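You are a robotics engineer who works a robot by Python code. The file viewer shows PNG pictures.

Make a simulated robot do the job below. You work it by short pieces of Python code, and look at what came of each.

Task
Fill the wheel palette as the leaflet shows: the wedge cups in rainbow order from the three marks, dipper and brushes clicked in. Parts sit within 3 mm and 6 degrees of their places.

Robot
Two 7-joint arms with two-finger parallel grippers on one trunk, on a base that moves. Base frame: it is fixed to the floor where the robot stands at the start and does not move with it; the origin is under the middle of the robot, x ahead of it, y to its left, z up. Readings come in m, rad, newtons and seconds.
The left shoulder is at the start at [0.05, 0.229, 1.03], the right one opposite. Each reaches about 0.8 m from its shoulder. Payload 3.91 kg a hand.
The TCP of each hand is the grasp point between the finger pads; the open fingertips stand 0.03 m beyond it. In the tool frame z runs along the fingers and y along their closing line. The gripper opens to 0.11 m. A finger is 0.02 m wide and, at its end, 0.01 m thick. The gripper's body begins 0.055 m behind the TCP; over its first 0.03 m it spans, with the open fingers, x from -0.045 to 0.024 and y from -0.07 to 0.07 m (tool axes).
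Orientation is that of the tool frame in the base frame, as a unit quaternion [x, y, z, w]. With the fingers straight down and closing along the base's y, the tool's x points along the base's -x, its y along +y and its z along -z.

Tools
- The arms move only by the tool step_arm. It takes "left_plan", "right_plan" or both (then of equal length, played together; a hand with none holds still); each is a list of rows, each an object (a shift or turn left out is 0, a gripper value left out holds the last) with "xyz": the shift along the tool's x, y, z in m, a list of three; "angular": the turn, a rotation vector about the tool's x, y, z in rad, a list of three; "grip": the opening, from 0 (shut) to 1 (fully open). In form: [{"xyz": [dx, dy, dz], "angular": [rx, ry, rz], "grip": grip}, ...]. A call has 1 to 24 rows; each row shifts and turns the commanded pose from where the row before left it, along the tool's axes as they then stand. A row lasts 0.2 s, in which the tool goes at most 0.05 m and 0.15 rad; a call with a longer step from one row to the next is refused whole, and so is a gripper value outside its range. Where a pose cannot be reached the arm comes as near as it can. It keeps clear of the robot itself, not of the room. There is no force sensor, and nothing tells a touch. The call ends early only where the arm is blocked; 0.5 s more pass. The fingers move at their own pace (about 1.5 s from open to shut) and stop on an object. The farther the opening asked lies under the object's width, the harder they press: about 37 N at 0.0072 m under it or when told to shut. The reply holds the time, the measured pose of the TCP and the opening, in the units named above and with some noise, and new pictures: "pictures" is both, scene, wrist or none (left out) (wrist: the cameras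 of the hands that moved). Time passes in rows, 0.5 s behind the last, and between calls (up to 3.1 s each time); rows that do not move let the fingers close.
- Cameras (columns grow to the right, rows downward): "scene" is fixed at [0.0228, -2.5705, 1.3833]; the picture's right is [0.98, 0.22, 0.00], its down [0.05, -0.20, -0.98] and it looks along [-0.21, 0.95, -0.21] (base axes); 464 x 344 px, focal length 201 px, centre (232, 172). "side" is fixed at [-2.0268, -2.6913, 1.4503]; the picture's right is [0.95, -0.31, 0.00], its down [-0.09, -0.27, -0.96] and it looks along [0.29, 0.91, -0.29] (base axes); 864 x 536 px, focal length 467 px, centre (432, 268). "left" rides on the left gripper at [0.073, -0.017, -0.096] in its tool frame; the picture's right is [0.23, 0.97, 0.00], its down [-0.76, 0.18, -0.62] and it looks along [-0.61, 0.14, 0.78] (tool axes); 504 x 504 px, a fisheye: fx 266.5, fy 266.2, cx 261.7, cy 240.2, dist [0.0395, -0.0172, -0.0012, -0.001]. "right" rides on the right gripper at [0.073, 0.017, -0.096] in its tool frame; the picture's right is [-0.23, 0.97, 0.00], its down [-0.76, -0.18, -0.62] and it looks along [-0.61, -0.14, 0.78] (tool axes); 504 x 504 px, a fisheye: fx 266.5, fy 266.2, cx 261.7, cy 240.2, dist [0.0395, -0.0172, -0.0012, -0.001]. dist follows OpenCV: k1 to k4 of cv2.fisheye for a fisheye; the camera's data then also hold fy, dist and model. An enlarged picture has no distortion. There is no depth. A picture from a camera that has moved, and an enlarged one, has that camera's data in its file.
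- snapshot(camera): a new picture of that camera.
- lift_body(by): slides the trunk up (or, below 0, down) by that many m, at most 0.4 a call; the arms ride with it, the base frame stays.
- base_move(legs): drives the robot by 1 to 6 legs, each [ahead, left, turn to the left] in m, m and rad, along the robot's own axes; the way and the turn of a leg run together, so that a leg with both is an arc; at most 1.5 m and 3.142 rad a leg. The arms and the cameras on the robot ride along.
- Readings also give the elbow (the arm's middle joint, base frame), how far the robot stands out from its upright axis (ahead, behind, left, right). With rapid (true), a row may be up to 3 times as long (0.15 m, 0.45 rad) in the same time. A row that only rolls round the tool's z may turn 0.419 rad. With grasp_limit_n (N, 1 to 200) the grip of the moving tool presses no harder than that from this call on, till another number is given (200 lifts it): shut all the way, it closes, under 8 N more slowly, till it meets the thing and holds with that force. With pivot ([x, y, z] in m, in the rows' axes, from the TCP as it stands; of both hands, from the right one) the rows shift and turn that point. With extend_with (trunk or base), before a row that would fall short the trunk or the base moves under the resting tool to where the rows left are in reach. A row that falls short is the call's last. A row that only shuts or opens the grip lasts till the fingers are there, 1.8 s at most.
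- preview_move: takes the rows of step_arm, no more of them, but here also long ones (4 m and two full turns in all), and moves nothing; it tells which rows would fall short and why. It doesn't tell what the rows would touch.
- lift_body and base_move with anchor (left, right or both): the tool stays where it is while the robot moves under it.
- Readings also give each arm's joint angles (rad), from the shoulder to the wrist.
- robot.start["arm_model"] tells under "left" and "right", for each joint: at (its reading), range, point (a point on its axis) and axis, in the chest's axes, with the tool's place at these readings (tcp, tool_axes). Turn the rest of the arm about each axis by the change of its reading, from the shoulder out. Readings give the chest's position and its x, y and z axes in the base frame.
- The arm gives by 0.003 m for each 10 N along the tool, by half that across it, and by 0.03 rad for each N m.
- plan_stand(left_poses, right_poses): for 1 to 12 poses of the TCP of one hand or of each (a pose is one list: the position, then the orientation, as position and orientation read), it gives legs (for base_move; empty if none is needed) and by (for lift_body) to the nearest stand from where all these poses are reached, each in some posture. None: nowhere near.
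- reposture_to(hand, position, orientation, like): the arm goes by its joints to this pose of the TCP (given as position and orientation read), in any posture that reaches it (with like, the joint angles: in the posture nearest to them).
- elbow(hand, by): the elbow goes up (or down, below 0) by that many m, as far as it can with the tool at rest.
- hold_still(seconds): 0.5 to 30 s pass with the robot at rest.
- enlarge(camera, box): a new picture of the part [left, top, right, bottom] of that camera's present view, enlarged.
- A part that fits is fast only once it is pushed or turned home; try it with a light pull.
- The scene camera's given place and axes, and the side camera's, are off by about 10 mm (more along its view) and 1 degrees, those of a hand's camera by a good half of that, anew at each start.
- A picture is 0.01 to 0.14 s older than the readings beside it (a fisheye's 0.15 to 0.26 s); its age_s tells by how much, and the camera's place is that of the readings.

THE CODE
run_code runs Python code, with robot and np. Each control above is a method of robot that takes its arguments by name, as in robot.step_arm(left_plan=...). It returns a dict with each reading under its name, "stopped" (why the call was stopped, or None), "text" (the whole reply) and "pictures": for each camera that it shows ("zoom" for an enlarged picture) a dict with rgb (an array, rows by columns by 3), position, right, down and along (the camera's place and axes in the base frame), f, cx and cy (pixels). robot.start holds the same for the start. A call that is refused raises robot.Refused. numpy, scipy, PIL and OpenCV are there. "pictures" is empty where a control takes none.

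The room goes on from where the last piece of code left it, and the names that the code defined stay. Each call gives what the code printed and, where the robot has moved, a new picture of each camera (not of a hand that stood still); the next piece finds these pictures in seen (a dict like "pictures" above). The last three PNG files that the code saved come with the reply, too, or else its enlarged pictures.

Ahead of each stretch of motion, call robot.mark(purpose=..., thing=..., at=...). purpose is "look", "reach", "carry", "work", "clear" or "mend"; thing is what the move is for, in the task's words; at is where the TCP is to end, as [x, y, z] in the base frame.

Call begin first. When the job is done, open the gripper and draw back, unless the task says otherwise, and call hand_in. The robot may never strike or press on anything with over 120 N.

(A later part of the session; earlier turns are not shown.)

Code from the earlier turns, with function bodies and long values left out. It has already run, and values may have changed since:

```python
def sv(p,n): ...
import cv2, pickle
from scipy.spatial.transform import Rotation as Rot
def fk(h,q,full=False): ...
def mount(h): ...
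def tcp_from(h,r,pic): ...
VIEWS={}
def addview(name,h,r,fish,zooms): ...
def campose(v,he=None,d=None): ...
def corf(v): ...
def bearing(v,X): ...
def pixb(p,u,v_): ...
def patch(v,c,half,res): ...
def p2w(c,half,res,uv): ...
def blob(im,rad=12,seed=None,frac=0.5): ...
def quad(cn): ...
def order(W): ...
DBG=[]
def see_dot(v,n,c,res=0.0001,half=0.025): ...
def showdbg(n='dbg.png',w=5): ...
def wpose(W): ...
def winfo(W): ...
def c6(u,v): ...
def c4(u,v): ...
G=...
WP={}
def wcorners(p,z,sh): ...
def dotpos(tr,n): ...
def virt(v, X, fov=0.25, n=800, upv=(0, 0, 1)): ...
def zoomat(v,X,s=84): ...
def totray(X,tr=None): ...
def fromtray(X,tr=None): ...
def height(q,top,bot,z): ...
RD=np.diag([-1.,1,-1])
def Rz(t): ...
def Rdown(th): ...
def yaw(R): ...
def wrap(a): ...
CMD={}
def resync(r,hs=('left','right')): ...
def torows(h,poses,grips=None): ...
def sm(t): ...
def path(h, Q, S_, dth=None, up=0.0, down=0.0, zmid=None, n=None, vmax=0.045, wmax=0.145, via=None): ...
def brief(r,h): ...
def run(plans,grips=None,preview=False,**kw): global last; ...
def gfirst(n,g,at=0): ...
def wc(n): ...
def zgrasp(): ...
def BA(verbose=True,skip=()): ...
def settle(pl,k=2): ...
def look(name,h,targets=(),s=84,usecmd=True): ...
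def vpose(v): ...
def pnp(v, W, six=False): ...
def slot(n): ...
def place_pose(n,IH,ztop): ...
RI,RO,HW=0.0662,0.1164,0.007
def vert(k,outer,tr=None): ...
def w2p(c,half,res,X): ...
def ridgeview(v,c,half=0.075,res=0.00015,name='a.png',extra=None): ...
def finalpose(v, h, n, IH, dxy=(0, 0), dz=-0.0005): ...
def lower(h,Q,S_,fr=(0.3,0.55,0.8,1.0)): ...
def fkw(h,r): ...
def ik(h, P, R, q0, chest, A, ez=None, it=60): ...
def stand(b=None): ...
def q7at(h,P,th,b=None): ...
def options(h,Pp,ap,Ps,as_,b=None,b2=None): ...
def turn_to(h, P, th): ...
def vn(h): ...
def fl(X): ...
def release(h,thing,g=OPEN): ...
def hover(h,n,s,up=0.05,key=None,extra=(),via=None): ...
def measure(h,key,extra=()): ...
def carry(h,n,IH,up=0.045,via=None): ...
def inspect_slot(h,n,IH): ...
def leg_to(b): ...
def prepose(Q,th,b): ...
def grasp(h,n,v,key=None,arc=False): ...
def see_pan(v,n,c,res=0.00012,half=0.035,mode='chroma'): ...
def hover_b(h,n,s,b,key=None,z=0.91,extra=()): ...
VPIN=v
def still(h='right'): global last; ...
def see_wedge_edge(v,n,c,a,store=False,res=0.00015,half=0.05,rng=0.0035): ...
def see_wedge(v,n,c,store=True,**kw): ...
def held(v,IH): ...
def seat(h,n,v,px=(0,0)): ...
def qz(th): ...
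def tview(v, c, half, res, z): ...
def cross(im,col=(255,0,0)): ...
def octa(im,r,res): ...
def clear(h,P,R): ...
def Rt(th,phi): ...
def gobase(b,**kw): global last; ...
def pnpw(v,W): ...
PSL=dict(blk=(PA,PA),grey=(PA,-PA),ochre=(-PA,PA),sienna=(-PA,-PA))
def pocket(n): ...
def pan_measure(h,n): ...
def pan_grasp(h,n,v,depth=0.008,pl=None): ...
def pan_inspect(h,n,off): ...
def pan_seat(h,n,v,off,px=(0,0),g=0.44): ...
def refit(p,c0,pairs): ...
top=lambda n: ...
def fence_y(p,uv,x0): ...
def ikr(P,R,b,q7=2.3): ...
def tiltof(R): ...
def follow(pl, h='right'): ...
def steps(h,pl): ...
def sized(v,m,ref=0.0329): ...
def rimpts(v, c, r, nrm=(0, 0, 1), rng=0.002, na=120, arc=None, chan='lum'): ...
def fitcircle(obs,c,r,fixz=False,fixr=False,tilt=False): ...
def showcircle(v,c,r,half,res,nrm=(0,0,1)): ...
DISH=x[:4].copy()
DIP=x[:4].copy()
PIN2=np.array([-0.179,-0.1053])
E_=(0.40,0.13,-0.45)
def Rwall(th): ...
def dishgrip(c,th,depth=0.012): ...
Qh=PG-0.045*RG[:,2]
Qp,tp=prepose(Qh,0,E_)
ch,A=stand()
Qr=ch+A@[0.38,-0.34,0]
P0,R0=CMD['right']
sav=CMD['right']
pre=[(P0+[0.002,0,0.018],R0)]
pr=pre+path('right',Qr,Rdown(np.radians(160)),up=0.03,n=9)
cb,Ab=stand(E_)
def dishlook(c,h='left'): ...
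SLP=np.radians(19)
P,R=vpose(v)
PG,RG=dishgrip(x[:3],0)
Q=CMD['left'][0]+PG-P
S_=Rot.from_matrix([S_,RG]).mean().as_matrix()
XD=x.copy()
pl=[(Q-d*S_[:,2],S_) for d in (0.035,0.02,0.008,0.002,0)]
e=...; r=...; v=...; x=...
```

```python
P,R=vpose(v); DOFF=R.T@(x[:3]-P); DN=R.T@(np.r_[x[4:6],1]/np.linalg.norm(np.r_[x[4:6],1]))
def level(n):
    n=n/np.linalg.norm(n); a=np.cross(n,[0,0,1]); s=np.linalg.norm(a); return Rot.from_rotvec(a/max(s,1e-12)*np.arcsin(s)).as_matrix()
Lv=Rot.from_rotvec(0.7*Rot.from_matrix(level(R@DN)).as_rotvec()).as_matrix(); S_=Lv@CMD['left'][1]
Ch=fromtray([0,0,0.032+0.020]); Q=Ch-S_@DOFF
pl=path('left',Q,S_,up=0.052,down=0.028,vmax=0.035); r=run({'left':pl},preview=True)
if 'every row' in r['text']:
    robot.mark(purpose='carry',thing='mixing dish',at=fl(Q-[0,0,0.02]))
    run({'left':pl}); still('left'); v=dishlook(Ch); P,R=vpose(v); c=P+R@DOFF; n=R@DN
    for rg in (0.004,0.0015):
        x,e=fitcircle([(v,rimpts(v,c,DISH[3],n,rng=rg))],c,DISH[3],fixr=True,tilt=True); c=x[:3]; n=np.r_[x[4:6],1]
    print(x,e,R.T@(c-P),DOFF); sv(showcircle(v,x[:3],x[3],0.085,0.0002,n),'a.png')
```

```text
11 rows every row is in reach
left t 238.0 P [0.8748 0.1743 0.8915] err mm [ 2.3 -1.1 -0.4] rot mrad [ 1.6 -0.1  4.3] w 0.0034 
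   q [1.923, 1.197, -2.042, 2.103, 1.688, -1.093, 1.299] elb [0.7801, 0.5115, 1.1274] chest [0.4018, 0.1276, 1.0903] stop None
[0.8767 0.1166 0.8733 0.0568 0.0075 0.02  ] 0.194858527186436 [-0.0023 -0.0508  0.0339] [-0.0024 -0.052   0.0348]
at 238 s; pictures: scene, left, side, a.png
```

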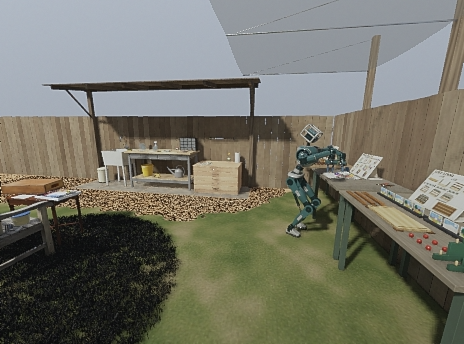

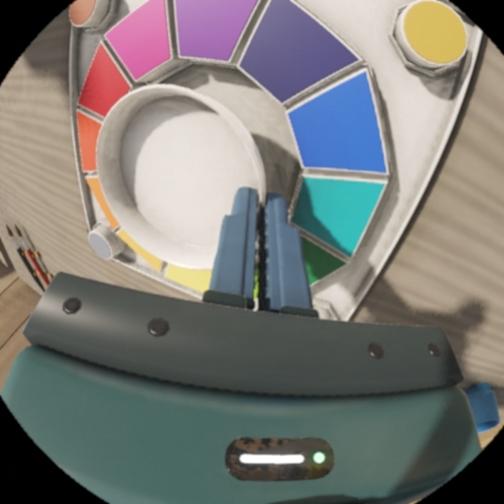

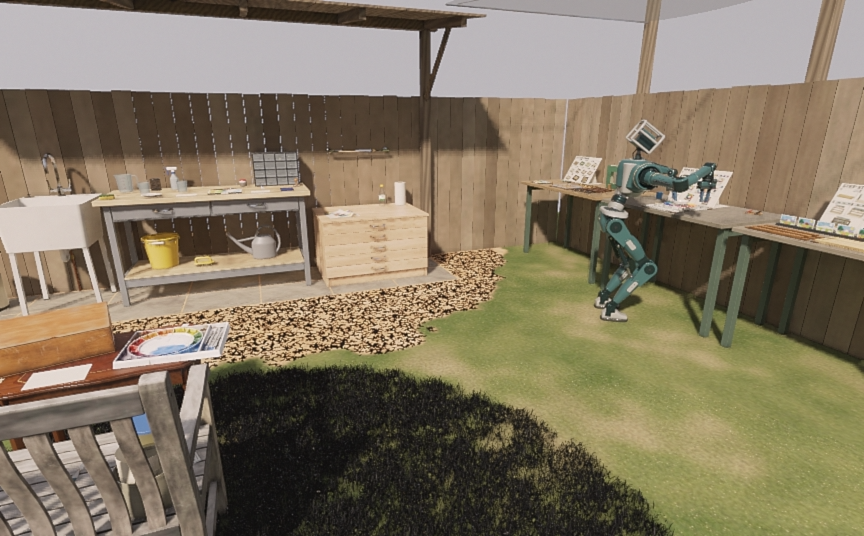

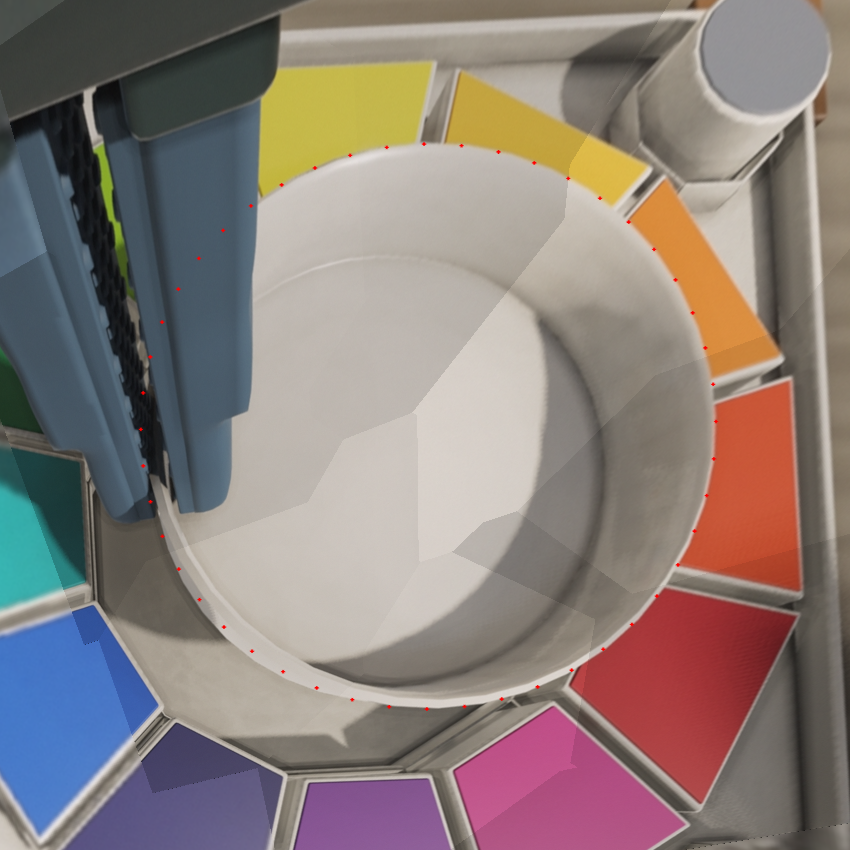

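```python
VDP=v; VDG=list(VIEWS.values())[-2]
for k in ('blue','ind','teal','mag','red'):
    X=wc(k+'_in') if k+'_in' in WP else np.r_[slot(k)[:2],G['zin']]; zoomat(v,X,150); W=see_wedge(v,k+'_in',X,store=False)
    if W is not None:
        print(k,winfo(W),((W.mean(0)[:2]-X[:2])*1000).round(1))
        if k in('blue','ind','teal'): v['obs'][k+'_in']=bearing(v,W)
showdbg(); BA(False)
P,R=vpose(v); c=P+R@DOFF; n=R@DN
for rg in (0.0012,0.0007):
    pts=rimpts(v,c,DISH[3],n,rng=rg,na=180); x,e=fitcircle([(v,pts)],c,DISH[3],fixr=True,tilt=True); c=x[:3]; n=np.r_[x[4:6],1]
    print(x,e,R.T@(c-P),DOFF,R.T@n/np.linalg.norm(n),DN)
def toolim(vv):
    P,R=vpose(vv); t=dict(vv); t['P']=np.zeros(3); t['R']=RD.copy(); t['d']=np.zeros(6); return virt(t,RD@DOFF,0.85,800,upv=(1,0,0))['rgb']
a,b=toolim(VDG),toolim(VDP); ga,gb=[cv2.cvtColor(i,cv2.COLOR_RGB2GRAY) for i in (a,b)]
ea,eb=[cv2.Canny(cv2.GaussianBlur(g,(0,0),1),15,35) for g in (ga,gb)]
o=b.copy(); o[ea>0]=(255,0,0); sv(np.hstack([o,showcircle(v,x[:3],x[3],0.072,0.00018,n)[:800]]),'a.png')
```

```text
blue (array([0.827 , 0.1917, 0.8428]), np.float64(122.9), array([53.8, 30.4, 43.6])) [0.3 0.3]
ind (array([0.7953, 0.1568, 0.8428]), np.float64(153.0), array([53.6, 30.3, 43.5])) [ 0.1 -0. ]
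teal (array([0.8717, 0.2063, 0.8428]), np.float64(93.0), array([53.7, 30.3, 43.3])) [ 1.1 -0.2]
mag (array([0.7995, 0.0651, 0.8428]), np.float64(-147.1), array([53.3, 30.7, 43.6])) [ 0.7 -0.4]
red (array([0.8348, 0.0337, 0.8428]), np.float64(-116.9), array([53.3, 30.6, 43.1])) [ 0.5 -0.2]
BA 53.8 997 ztop 0.8384 zin 0.8427 tray [0.875  0.1153 0.0486 0.8222 0.0911] bad {} d [-0.  -0.1 -0.2 -0.1 -0.2 -0.1]
[0.8769 0.1155 0.8727 0.0568 0.0044 0.0085] 0.11056693982015864 [-0.0026 -0.0517  0.0346] [-0.0024 -0.052   0.0348] [-0.0082 -0.2873 -0.9578] [-0.0044 -0.2853 -0.9584]
[0.8769 0.1155 0.8727 0.0568 0.0048 0.0083] 0.09279111928525707 [-0.0026 -0.0517  0.0346] [-0.0024 -0.052   0.0348] [-0.0085 -0.2874 -0.9578] [-0.0044 -0.2853 -0.9584]
at 238 s; pictures: dbg.png, a.png
```

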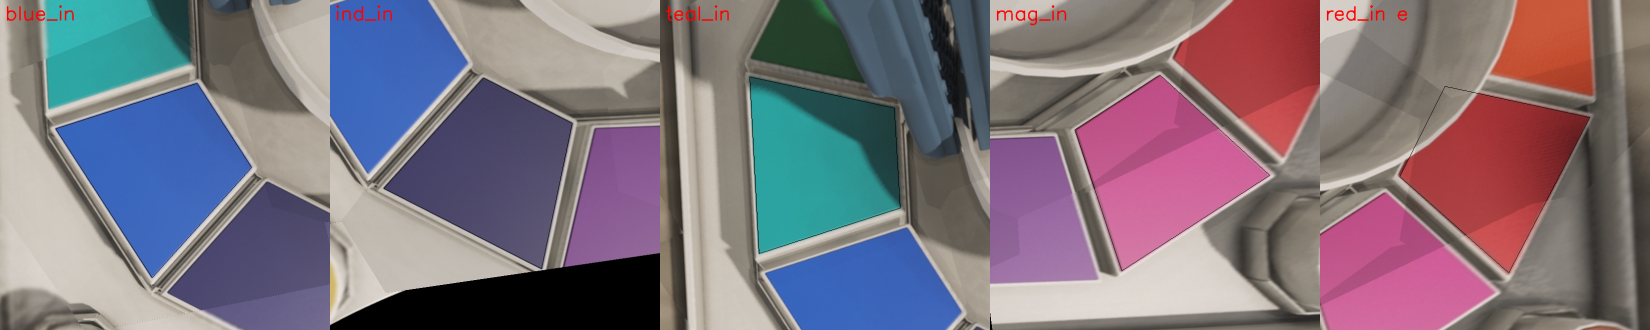

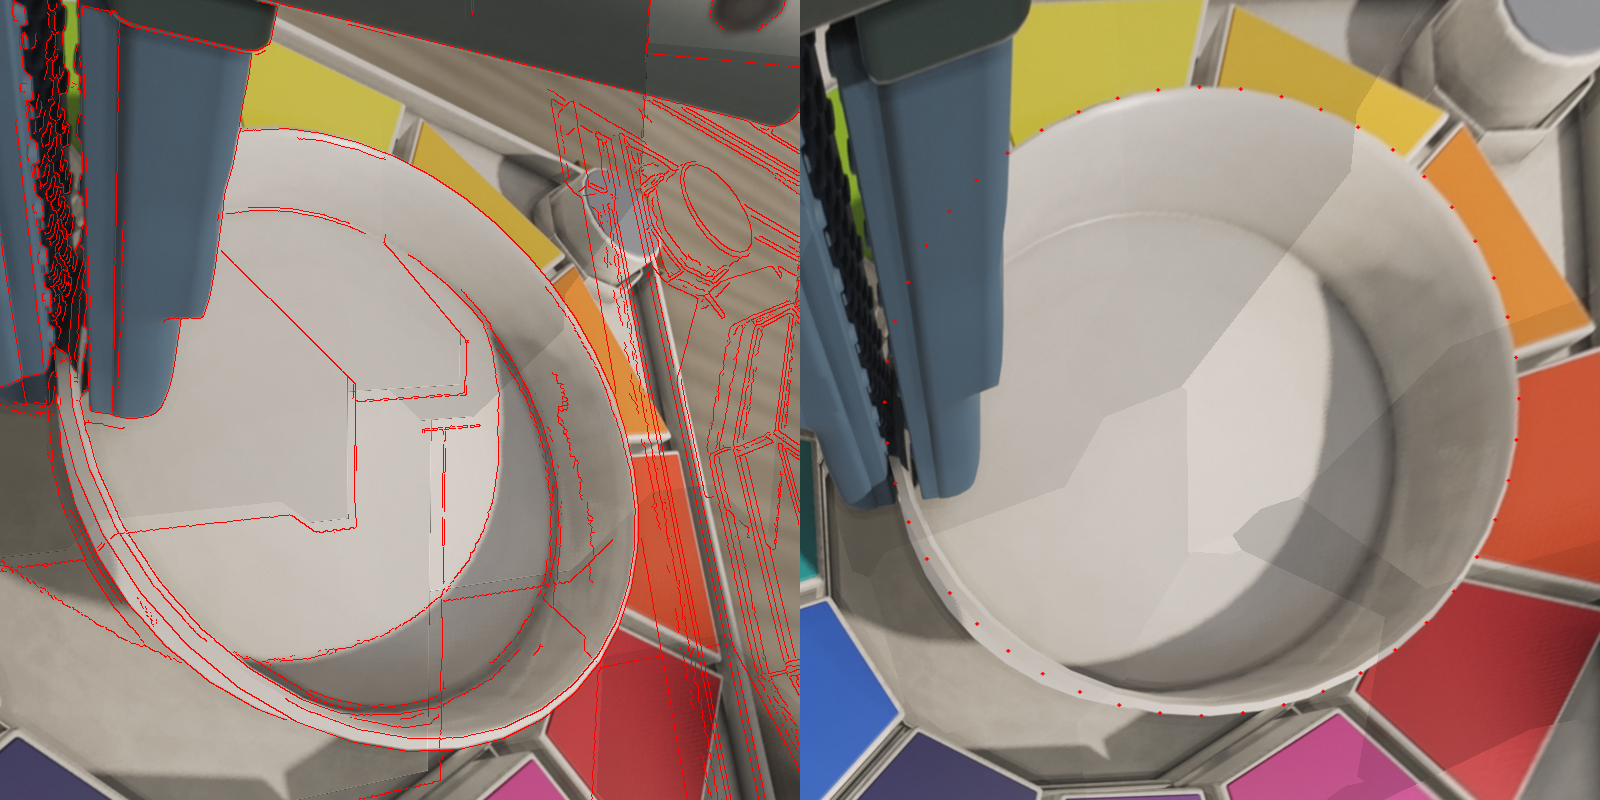

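```python
P,R=vpose(v); Lv=level(n); S_=Lv@CMD['left'][1]; DOFF=R.T@(c-P); DN=R.T@n/np.linalg.norm(n)
Ct=np.array([0.8753,0.1152,0.8545]); Q=CMD['left'][0]+(Ct-Lv@R@DOFF)-P; print((Q-CMD['left'][0])*1000)
robot.mark(purpose='carry',thing='mixing dish',at=fl(Q))
r=run({'left':lower('left',Q,S_,(0.15,0.3,0.45,0.6,0.75,0.9,1.0))}); last=robot.hold_still(seconds=0.5); brief(last,'left')
v=dishlook(Ct); P,R=vpose(v); c=P+R@DOFF; n=R@DN
for rg in (0.003,0.0012,0.0007):
    pts=rimpts(v,c,DISH[3],n,rng=rg,na=180,arc=[(170,420)]); x,e=fitcircle([(v,pts)],c,DISH[3],fixr=True,tilt=True); c=x[:3]; n=np.r_[x[4:6],1]
print(x,e,R.T@(c-P),DOFF); sv(showcircle(v,x[:3],x[3],0.08,0.00018,n),'a.png')
```

```text
[ -1.6994  -0.4259 -17.7464]
left t 240.1 P [0.8714 0.1749 0.873 ] err mm [ 0.1  0.1 -1. ] rot mrad [-6.4  2.5  1.4] w 0.0034 
   q [1.881, 1.192, -2.056, 2.103, 1.646, -1.052, 1.306] elb [0.7833, 0.5122, 1.123] chest [0.4017, 0.1277, 1.0903] stop None
left t 240.6 P [0.8714 0.1749 0.873 ] err mm [ 0.1  0.1 -1. ] rot mrad [-6.4  2.5  1.4] w 0.0034 
   q [1.881, 1.194, -2.056, 2.103, 1.646, -1.051, 1.306] elb [0.7806, 0.5095, 1.1223] chest [0.4018, 0.1276, 1.0903] stop None
[0.8749 0.1153 0.8555 0.0568 0.0027 0.0127] 0.0640096122695652 [-0.0026 -0.0516  0.0345] [-0.0026 -0.0517  0.0346]
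at 241 s; pictures: scene, left, side, a.png
```

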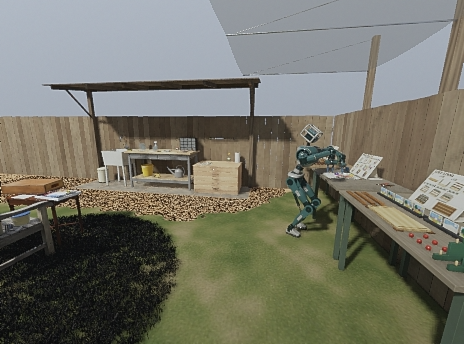

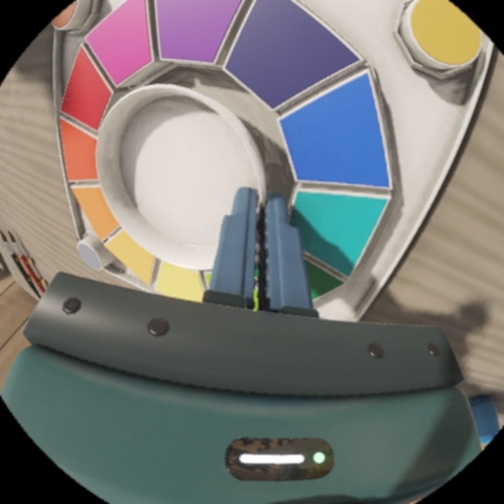

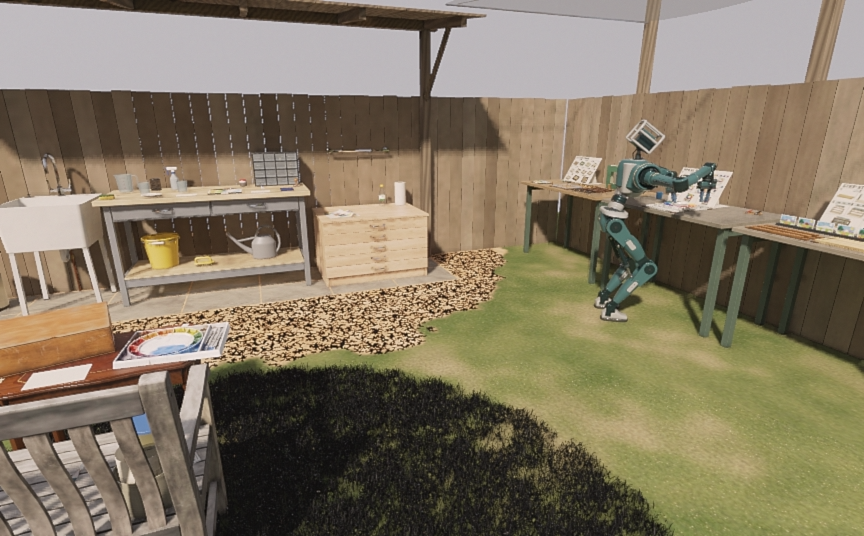

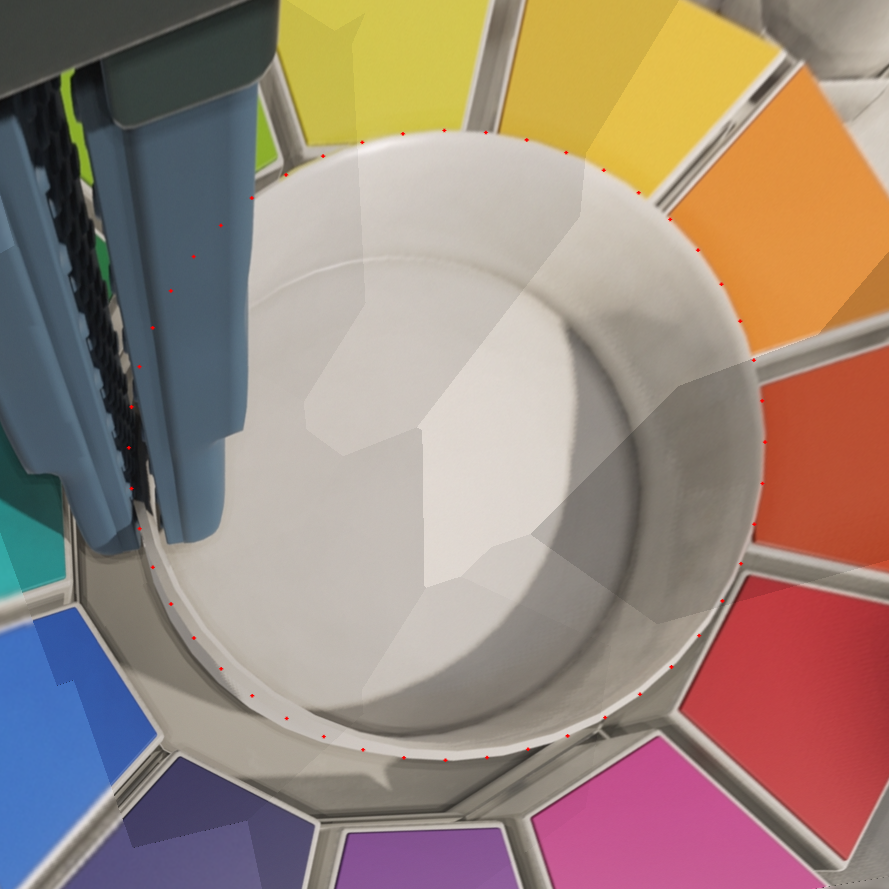

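```python
release('left','mixing dish',0.085)
v=dishlook(Ct); c=x[:3]; n=np.array([0,0,1.])
for rg in (0.002,0.001,0.0007):
    pts=rimpts(v,c,DISH[3],n,rng=rg,na=180,arc=[(170,420)]); x,e=fitcircle([(v,pts)],c,DISH[3],fixr=True,tilt=True); c=x[:3]; n=np.r_[x[4:6],1]
print('dish after release',x,e)
for k in ('blue','ind'):
    zoomat(v,wc(k+'_in'),160); W=see_wedge(v,k+'_in',wc(k+'_in'),store=False); print(k,pnpw(v,W)[0],WP[k+'_in'])
DBG.clear()
THD=np.radians(-45); Qh=np.r_[DIP[:2],DIP[2]+0.03+0.025]
P0,R0=CMD['left']; sav=CMD['left']; pre=[(P0-0.010*R0[:,2],R0),(P0-0.03*R0[:,2],R0)]; CMD['left']=pre[-1]
pl=pre+path('left',Qh,Rdown(THD),via=[P0-0.06*R0[:,2]+[0.005,0.02,0],[0.96,0.45,0.95]],down=0.015); CMD['left']=sav
print([round(float(clear('left',*p)),3) for p in pl],steps('left',pl)); r=run({'left':pl},preview=True)
if 'every row' in r['text'] and min(clear('left',*p) for p in pl)>0.03:
    robot.mark(purpose='reach',thing='dipper',at=fl(Qh-[0,0,0.05]))
    run({'left':pl},{'left':gfirst(len(pl),0.68,3)}); still('left')
    v=look(vn('left'),'left',[DIP[:3]],150); c=DIP[:3]
    for rg in (0.002,0.0008):
        x,e=fitcircle([(v,rimpts(v,c,DIP[3],rng=rg))],c,DIP[3],fixr=True); c=x[:3]
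    print('dipper',x,e); sv(showcircle(v,x[:3],x[3],0.05,0.00012),'a.png')
```

```text
left t 241.6 P [0.8714 0.1748 0.873 ] err mm [ 0.1  0.  -1. ] rot mrad [1.5 8.7 2.5] w 0.0094 
   q [1.883, 1.187, -2.056, 2.1, 1.648, -1.059, 1.309] elb [0.7833, 0.5079, 1.1222] chest [0.4017, 0.1277, 1.0903] stop None
dish after release [0.8746 0.1155 0.8552 0.0568 0.0016 0.0011] 0.06950927609573193
blue [0.8261 0.1917 0.8431 2.1441] [0.8269 0.1914 2.1436]
ind [0.7944 0.157  0.843  2.6694] [0.7953 0.1567 2.6697]
[0.167, 0.176, 0.178, 0.168, 0.151, 0.134, 0.118, 0.102, 0.095, 0.095, 0.082, 0.072, 0.066] (np.float64(0.03999533325262344), np.float64(0.09021171385366417))
13 rows every row is in reach
left t 244.7 P [1.0315 0.498  0.9277] err mm [-0.1  0.2 -1.9] rot mrad [-4.5 -0.3 -0.5] w 0.0747 
   q [1.96, 1.401, -1.967, 1.216, 1.642, -1.583, -0.536] elb [0.7365, 0.5552, 1.1095] chest [0.4003, 0.1281, 1.0943] stop None
dipper [ 1.0323  0.4982  0.8742  0.0257 -0.     -0.    ] 0.170792163694514
at 245 s; pictures: scene, left, side, a.png
```

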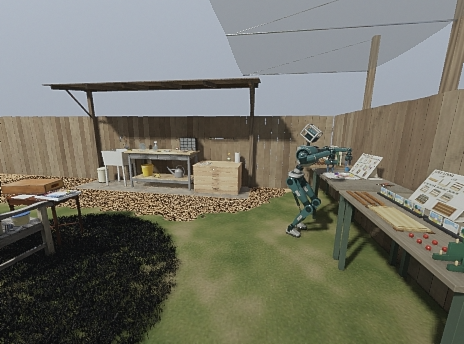

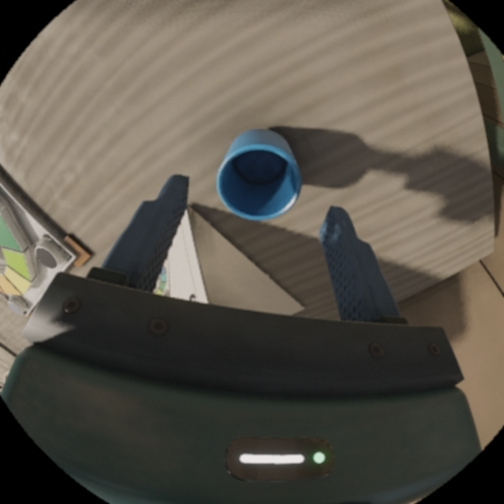

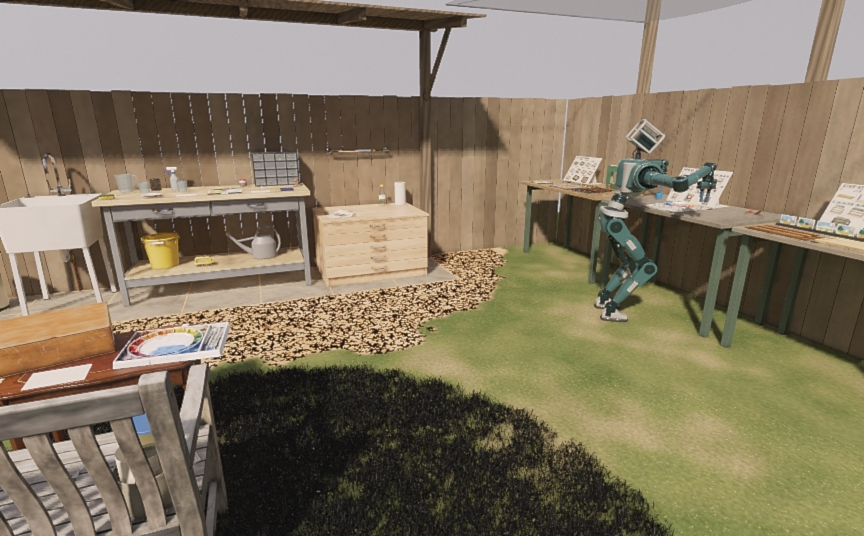

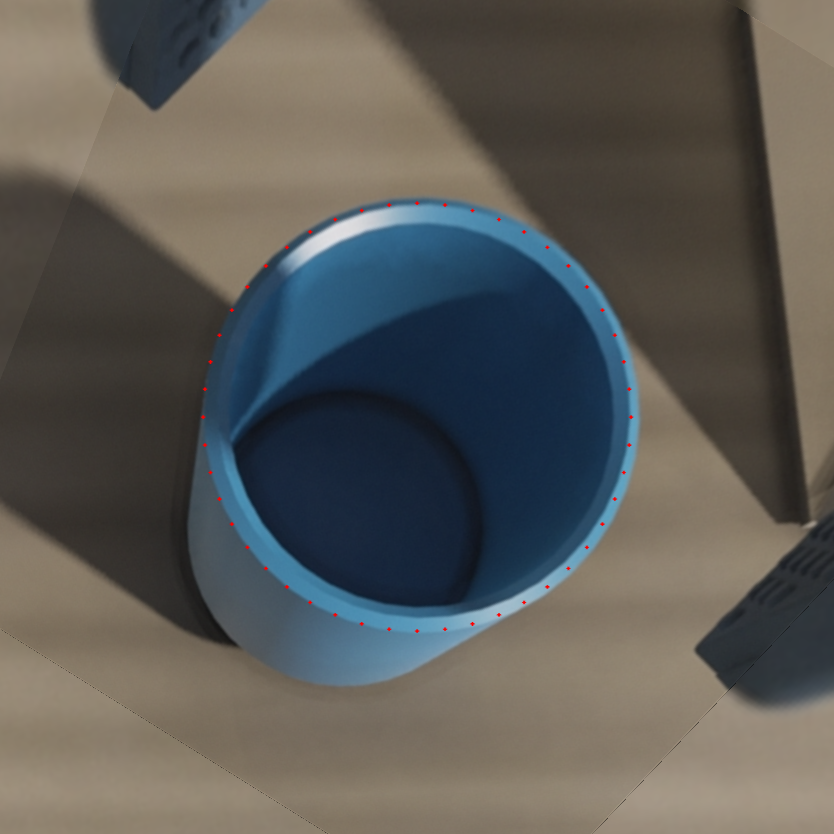

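```python
RIN=0.0231
def dipfit(v,c,n=(0,0,1),fixz=True):
    for rg in (0.0012,0.0006):
        x,e=fitcircle([(v,rimpts(v,c,RIN,n,rng=rg,na=150))],c,RIN,fixz=fixz,fixr=not fixz); c=x[:3]
    return x,e
x,e=dipfit(v,np.array([1.0326,0.4977,0.8742])); print(x,e); RIN=x[3]; XP=x[:3].copy()
P,R=vpose(v); Q=CMD['left'][0]+XP+[0,0,0.008]-P; S_=Rdown(yaw(CMD['left'][1]))
robot.mark(purpose='reach',thing='dipper',at=fl(Q))
r=run({'left':lower('left',Q,S_,(0.25,0.55,0.82,0.96,1.0))})
v=look(vn('left'),'left',[XP],190); x,e=dipfit(v,XP); print(x,e)
if np.linalg.norm(x[:2]-XP[:2])<0.003 and e<0.3 and r['left_position'][2]-Q[2]<0.004:
    r=run({'left':[CMD['left']]},{'left':[0.0]},grasp_limit_n=35)
    v=look(vn('left'),'left',[XP,XP-[0,0,0.03]],190); VPG=v; x,e=dipfit(v,XP); P,R=vpose(v); print(x,e,R.T@(x[:3]-P)); x2,e=dipfit(v,XP,fixz=False); print(x2,e,R.T@(x2[:3]-P))
sv(np.hstack([showcircle(v,x[:3],x[3],0.0504,0.0002),v['pics'][2 if len(v['pics'])>2 else 1]['rgb']]),'a.png')
```

```text
[ 1.0325  0.4977  0.8742  0.023  -0.     -0.    ] 0.06403358114309178
left t 246.4 P [1.0327 0.4977 0.8829] err mm [ 1.3 -0.3 -0.6] rot mrad [ 3.4  2.9 -0.3] w 0.0747 
   q [1.854, 1.403, -1.99, 1.229, 1.66, -1.457, -0.525] elb [0.7375, 0.5565, 1.1055] chest [0.4003, 0.1282, 1.0943] stop None
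[ 1.0321  0.4985  0.8742  0.0228  0.     -0.    ] 0.07474217776125107
left t 247.5 P [1.0327 0.4976 0.8829] err mm [ 1.3 -0.4 -0.6] rot mrad [ 3.4  2.9 -0.3] w 0.0501 
   q [1.854, 1.403, -1.99, 1.229, 1.66, -1.457, -0.525] elb [0.7375, 0.5565, 1.1055] chest [0.4002, 0.1281, 1.0943] stop None
[ 1.033   0.4972  0.8742  0.0233  0.     -0.    ] 0.07175958040536723 [-0.0008  0.      0.0085]
[ 1.0323  0.4977  0.8753  0.023   0.     -0.    ] 0.07716147494849987 [-0.     -0.0001  0.0074]
at 248 s; pictures: scene, left, side, a.png
```

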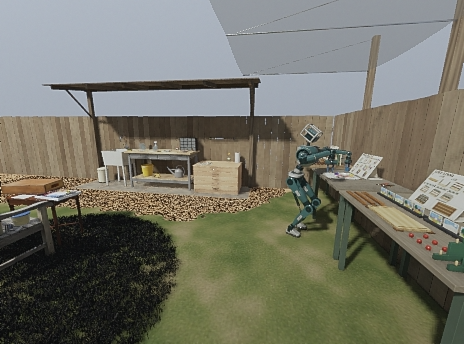

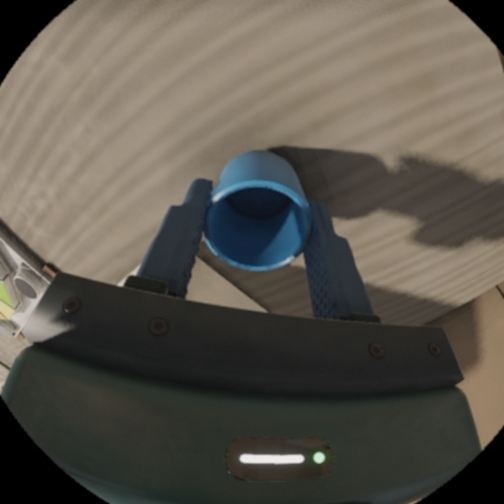

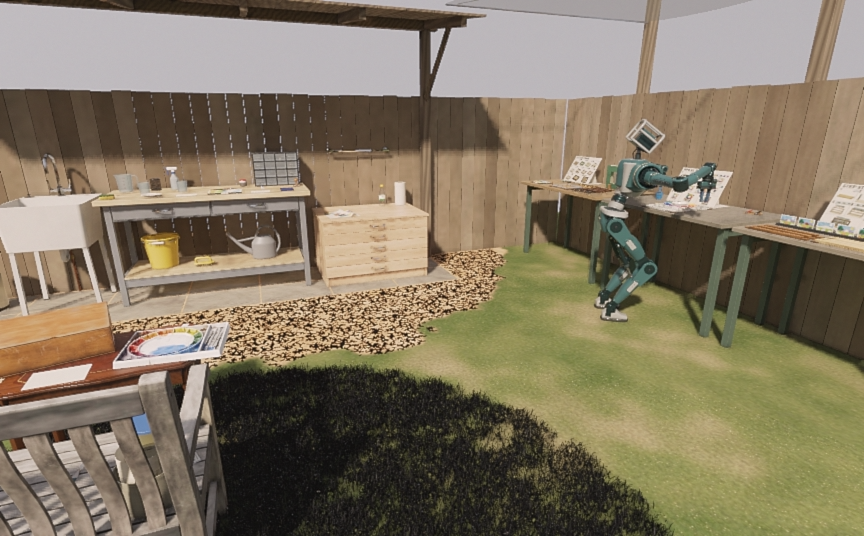

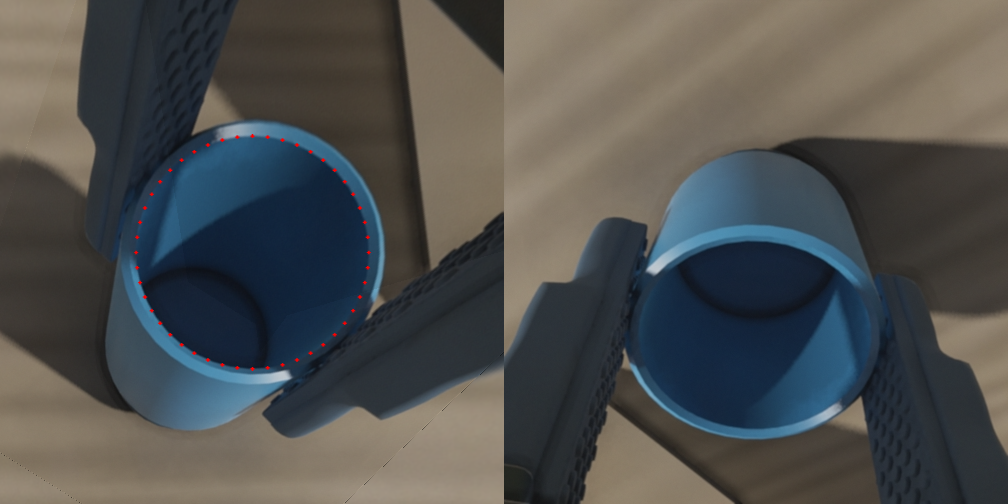

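```python
POFF=np.array([-0.0003,0,0.0078]); HD=0.0566
R_=Rdown(np.radians(-100)); Ch=fromtray([*PIN2,HD+0.021]); Q=Ch-R_@POFF
pl=path('left',Q,R_,up=0.065,down=0.04,via=[[0.95,0.42,0.95]]); print([round(float(clear('left',*p)),3) for p in pl],steps('left',pl)); r=run({'left':pl},preview=True)
if 'every row' in r['text'] and min(clear('left',*p) for p in pl)>0.03:
    robot.mark(purpose='carry',thing='dipper',at=fl(Q-[0,0,0.021]))
    run({'left':pl}); still('left')
    v=look(vn('left'),'left',[Ch,Ch-[0,0,0.03]],190); VPH=v; P,R=vpose(v); x,e=dipfit(v,P+R@POFF,fixz=False); print(x,e,R.T@(x[:3]-P))
    for X in [pocket('sienna')+[0,0,0.02],wc('mag_in'),wc('vio_in'),fromtray([-0.22,-0.13,0.007]),fromtray([-0.22,-0.05,0.007]),fromtray([-0.14,-0.05,0.007]),fromtray([-0.18,0.01,0.007])]: zoomat(v,X,100)
    def toolim2(vv):
        t=dict(vv); t['P']=np.zeros(3); t['R']=RD.copy(); t['d']=np.zeros(6); return virt(t,RD@[0,0,0.025],0.62,700,upv=(1,0,0))['rgb']
    a,b=toolim2(VPG),toolim2(VPH); ea=cv2.Canny(cv2.GaussianBlur(a,(0,0),1),15,35); o=b.copy(); o[ea>0]=(255,0,0)
    sv(np.hstack([o,cross(tview(v,PIN2+[0.01,0.03],0.07,0.0002,HW))]),'a.png')
```

```text
[0.058, 0.071, 0.068, 0.075, 0.089, 0.11, 0.132, 0.153, 0.175, 0.197, 0.22, 0.243, 0.265, 0.289, 0.312, 0.336, 0.341, 0.338] (np.float64(0.04111866347014014), np.float64(0.06624378912345337))
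18 rows every row is in reach
left t 251.5 P [0.6985 0.0023 0.9068] err mm [-2.9  0.5 -0.8] rot mrad [ 0.5  5.6 -2.4] w 0.0501 
   q [1.847, 0.321, -1.817, 2.066, 1.735, -1.309, 0.393] elb [0.8401, 0.2605, 1.17] chest [0.4003, 0.1281, 1.0947] stop None
[ 0.6997  0.0022  0.8997  0.023   0.     -0.    ] 0.06754980327264987 [-0.     -0.0002  0.0073]
at 252 s; pictures: scene, left, side, a.png
```

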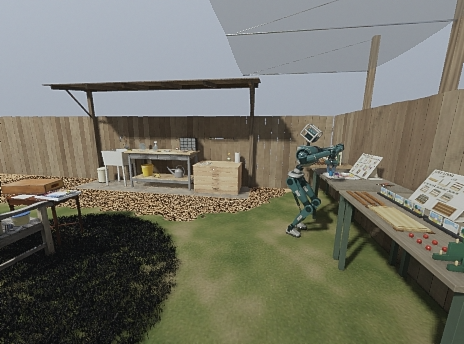

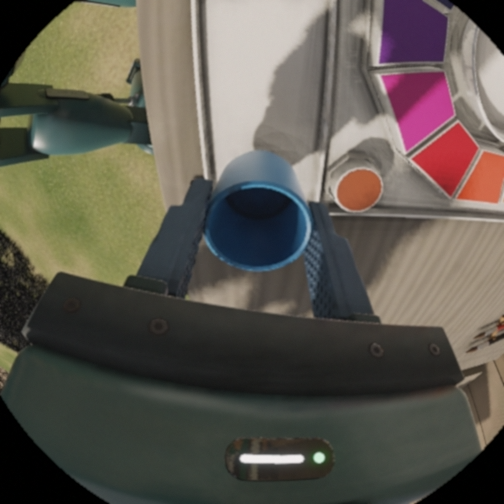

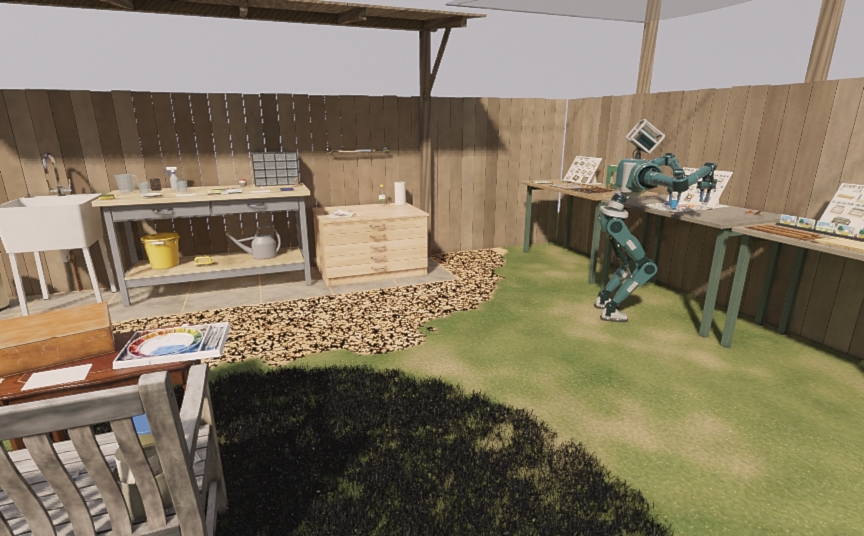

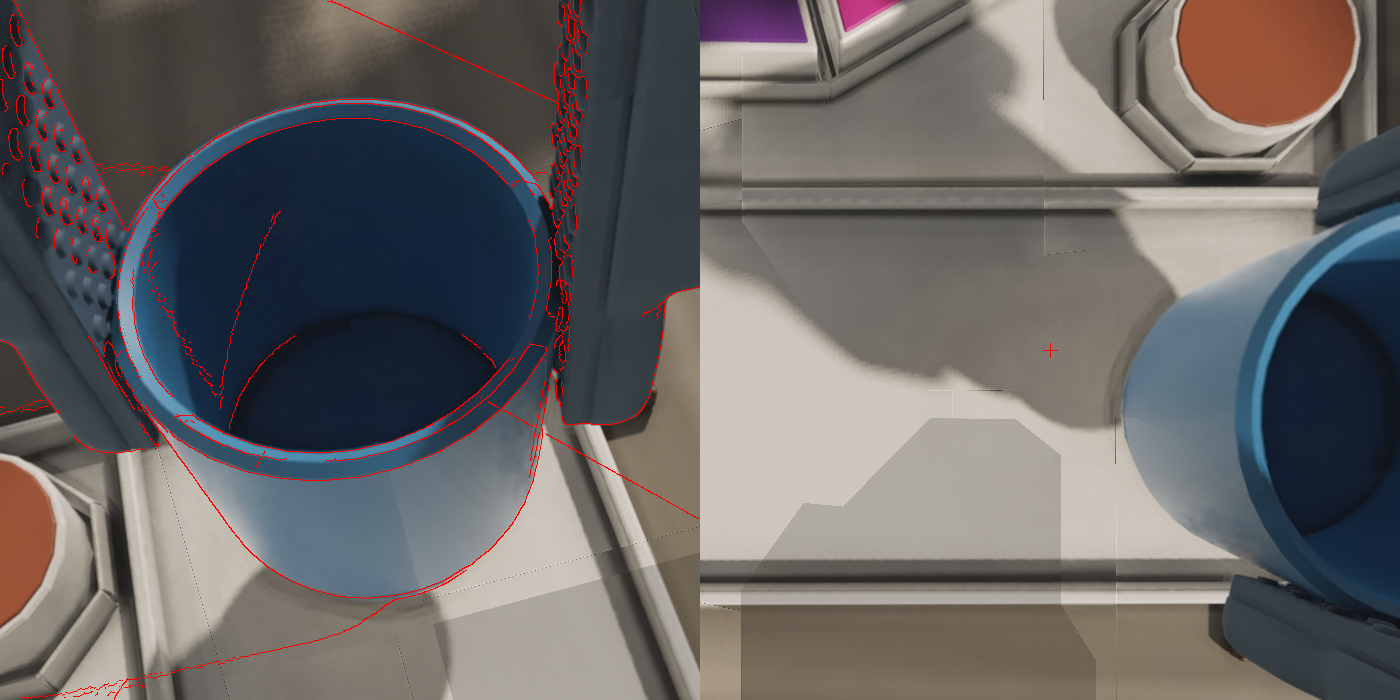

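```python
v=VPH
for k in ('mag','red'):
    X=wc(k+'_in'); zoomat(v,X,110); W=see_wedge(v,k+'_in',X); print(k,winfo(W),((W.mean(0)[:2]-X[:2])*1000).round(1))
DBG.clear(); BA(False)
def gridim(vv,c,half=0.06,res=0.00015):
    im=tview(vv,c,half,res,HW); f=lambda p:tuple((np.array([(c[1]+half-p[1])/res,(c[0]+half-p[0])/res])*16).astype(int))
    pts=[np.array(PSL['sienna'])+0.0215*np.array([np.cos(a),np.sin(a)]) for a in np.radians(22.5+45*np.arange(8))]+[PIN2]+[(xx,yy) for xx in (-0.1385,-0.2175) for yy in np.arange(-0.13,-0.04,0.015)]+[totray(vert(k,1))[:2] for k in range(12)]
    for p in pts: cv2.circle(im,f(p),30,(255,0,0),-1,cv2.LINE_AA,4)
    return im
cc=PIN2+[0.015,0.015]
sv(np.hstack([gridim(VPIN,cc),gridim(v,cc)]),'a.png')
P,R=vpose(v); x,e=dipfit(v,P+R@POFF,fixz=False); print(x,fromtray([*PIN2,0]),R[:,2])
```

```text
mag (array([0.7987, 0.0652, 0.8427]), np.float64(-147.1), array([53.5, 30.3, 43.5])) [-0.2 -0.4]
red (array([0.834 , 0.0339, 0.8427]), np.float64(-117.1), array([53.2, 30.2, 43.2])) [0.7 0. ]
BA 54.7 1027 ztop 0.8384 zin 0.8427 tray [0.875  0.1153 0.0486 0.8222 0.0911] bad {} d [ 0.  -0.   0.  -0.1  0.2  0. ]
[ 0.6996  0.0025  0.8998  0.023   0.     -0.    ] [0.7014 0.0015 0.8222] [-0.0053  0.0007 -1.    ]
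at 252 s; pictures: a.png
```

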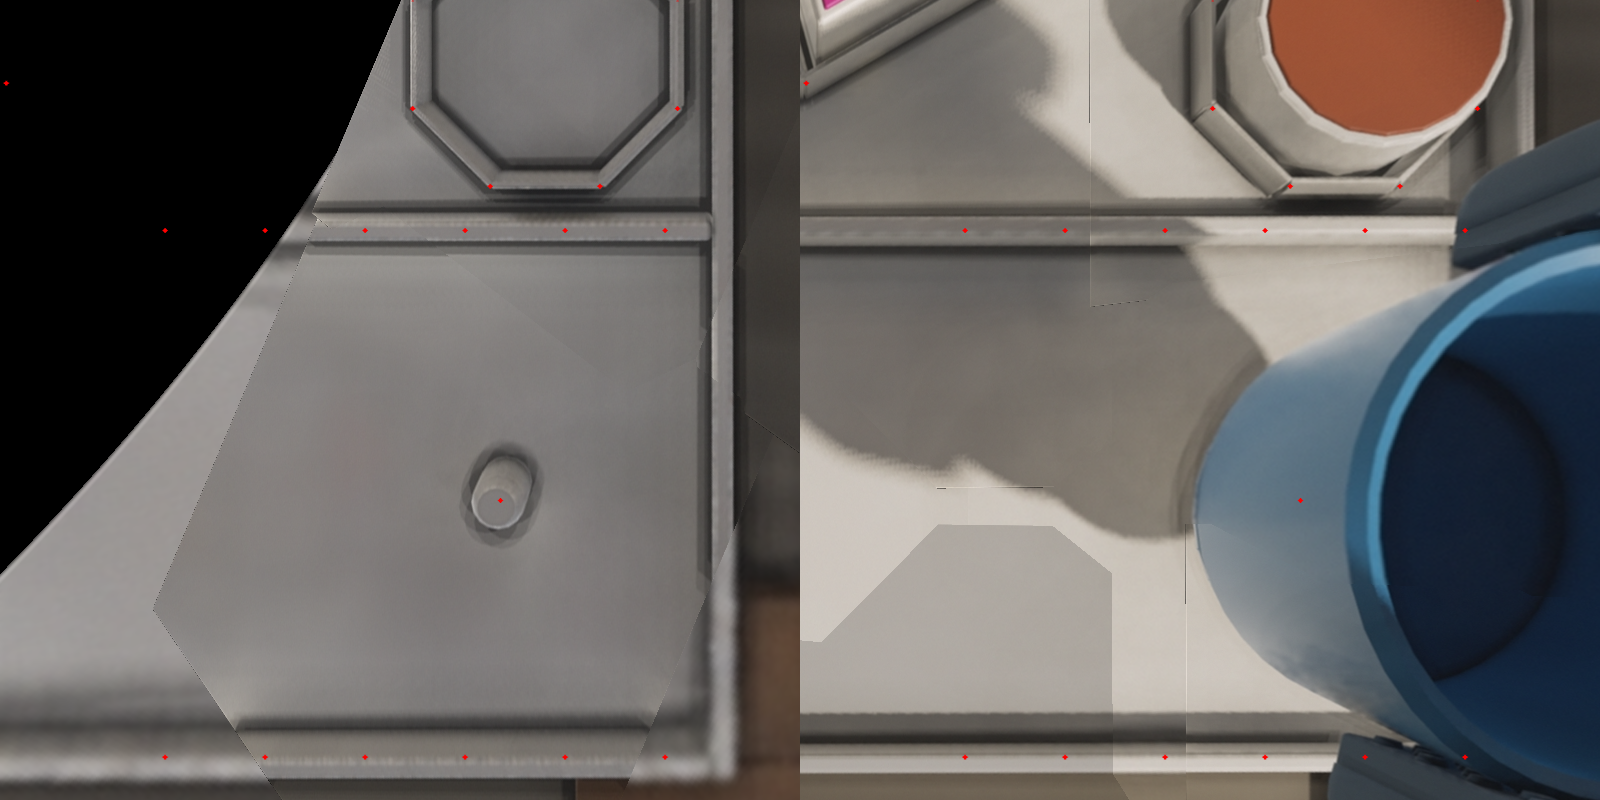

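```python
Ct=fromtray([PIN2[0]+0.0004,PIN2[1],HD]); Q=CMD['left'][0]+Ct+[0.0001,0.0001,0]-x[:3]; print((Q-CMD['left'][0])*1000)
robot.mark(purpose='carry',thing='dipper',at=fl(Q))
Z0=last['left_position'][2]; J0=fk('left',last['left_joint angles'])[0][2]+last['chest position'][2]
r=run({'left':lower('left',Q,CMD['left'][1],(0.15,0.32,0.48,0.62,0.76,0.9,1.0))}); last=robot.hold_still(seconds=0.5); brief(last,'left')
def dipstate(tag):
    v=look(vn('left'),'left',[Ct,wc('mag_in'),pocket('sienna')+[0,0,0.02]],150,usecmd=False); P,R=vpose(v); x,e=dipfit(v,P+R@POFF,fixz=False)
    W=see_wedge(v,'mag_in',wc('mag_in'),store=False); m,_=pnpw(v,W); DBG.clear(); rel=x[:3]-m[:3]+wc('mag_in')
    print(tag,'rim',x[:3],'in hand',(R.T@(x[:3]-P)*1000).round(1),'via wedge',rel,'vs seat mm',((rel-Ct)*1000).round(1)); return v,rel
v,rel=dipstate('lowered')
```

```text
[  2.2523  -0.8788 -20.9741]
left t 253.9 P [0.7025 0.0002 0.8855] err mm [-0.5 -0.9 -1. ] rot mrad [ 0.3  3.9 -1.7] w 0.0501 
   q [1.806, 0.314, -1.854, 2.059, 1.681, -1.283, 0.4] elb [0.8392, 0.2547, 1.1582] chest [0.4, 0.128, 1.0947] stop None
left t 254.4 P [0.7025 0.0002 0.8855] err mm [-0.5 -0.9 -1. ] rot mrad [ 0.3  3.9 -1.7] w 0.0501 
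   q [1.806, 0.312, -1.854, 2.059, 1.681, -1.283, 0.4] elb [0.8392, 0.2547, 1.1582] chest [0.4, 0.1281, 1.0947] stop None
lowered rim [0.7025 0.0008 0.8784] in hand [ 0.1 -0.2  7.2] via wedge [0.7017 0.0018 0.8788] vs seat mm [-0.1  0.4 -0. ]
at 254 s; pictures: scene, left, side, 813_zoom.png, 814_zoom.png, 815_zoom.png
```

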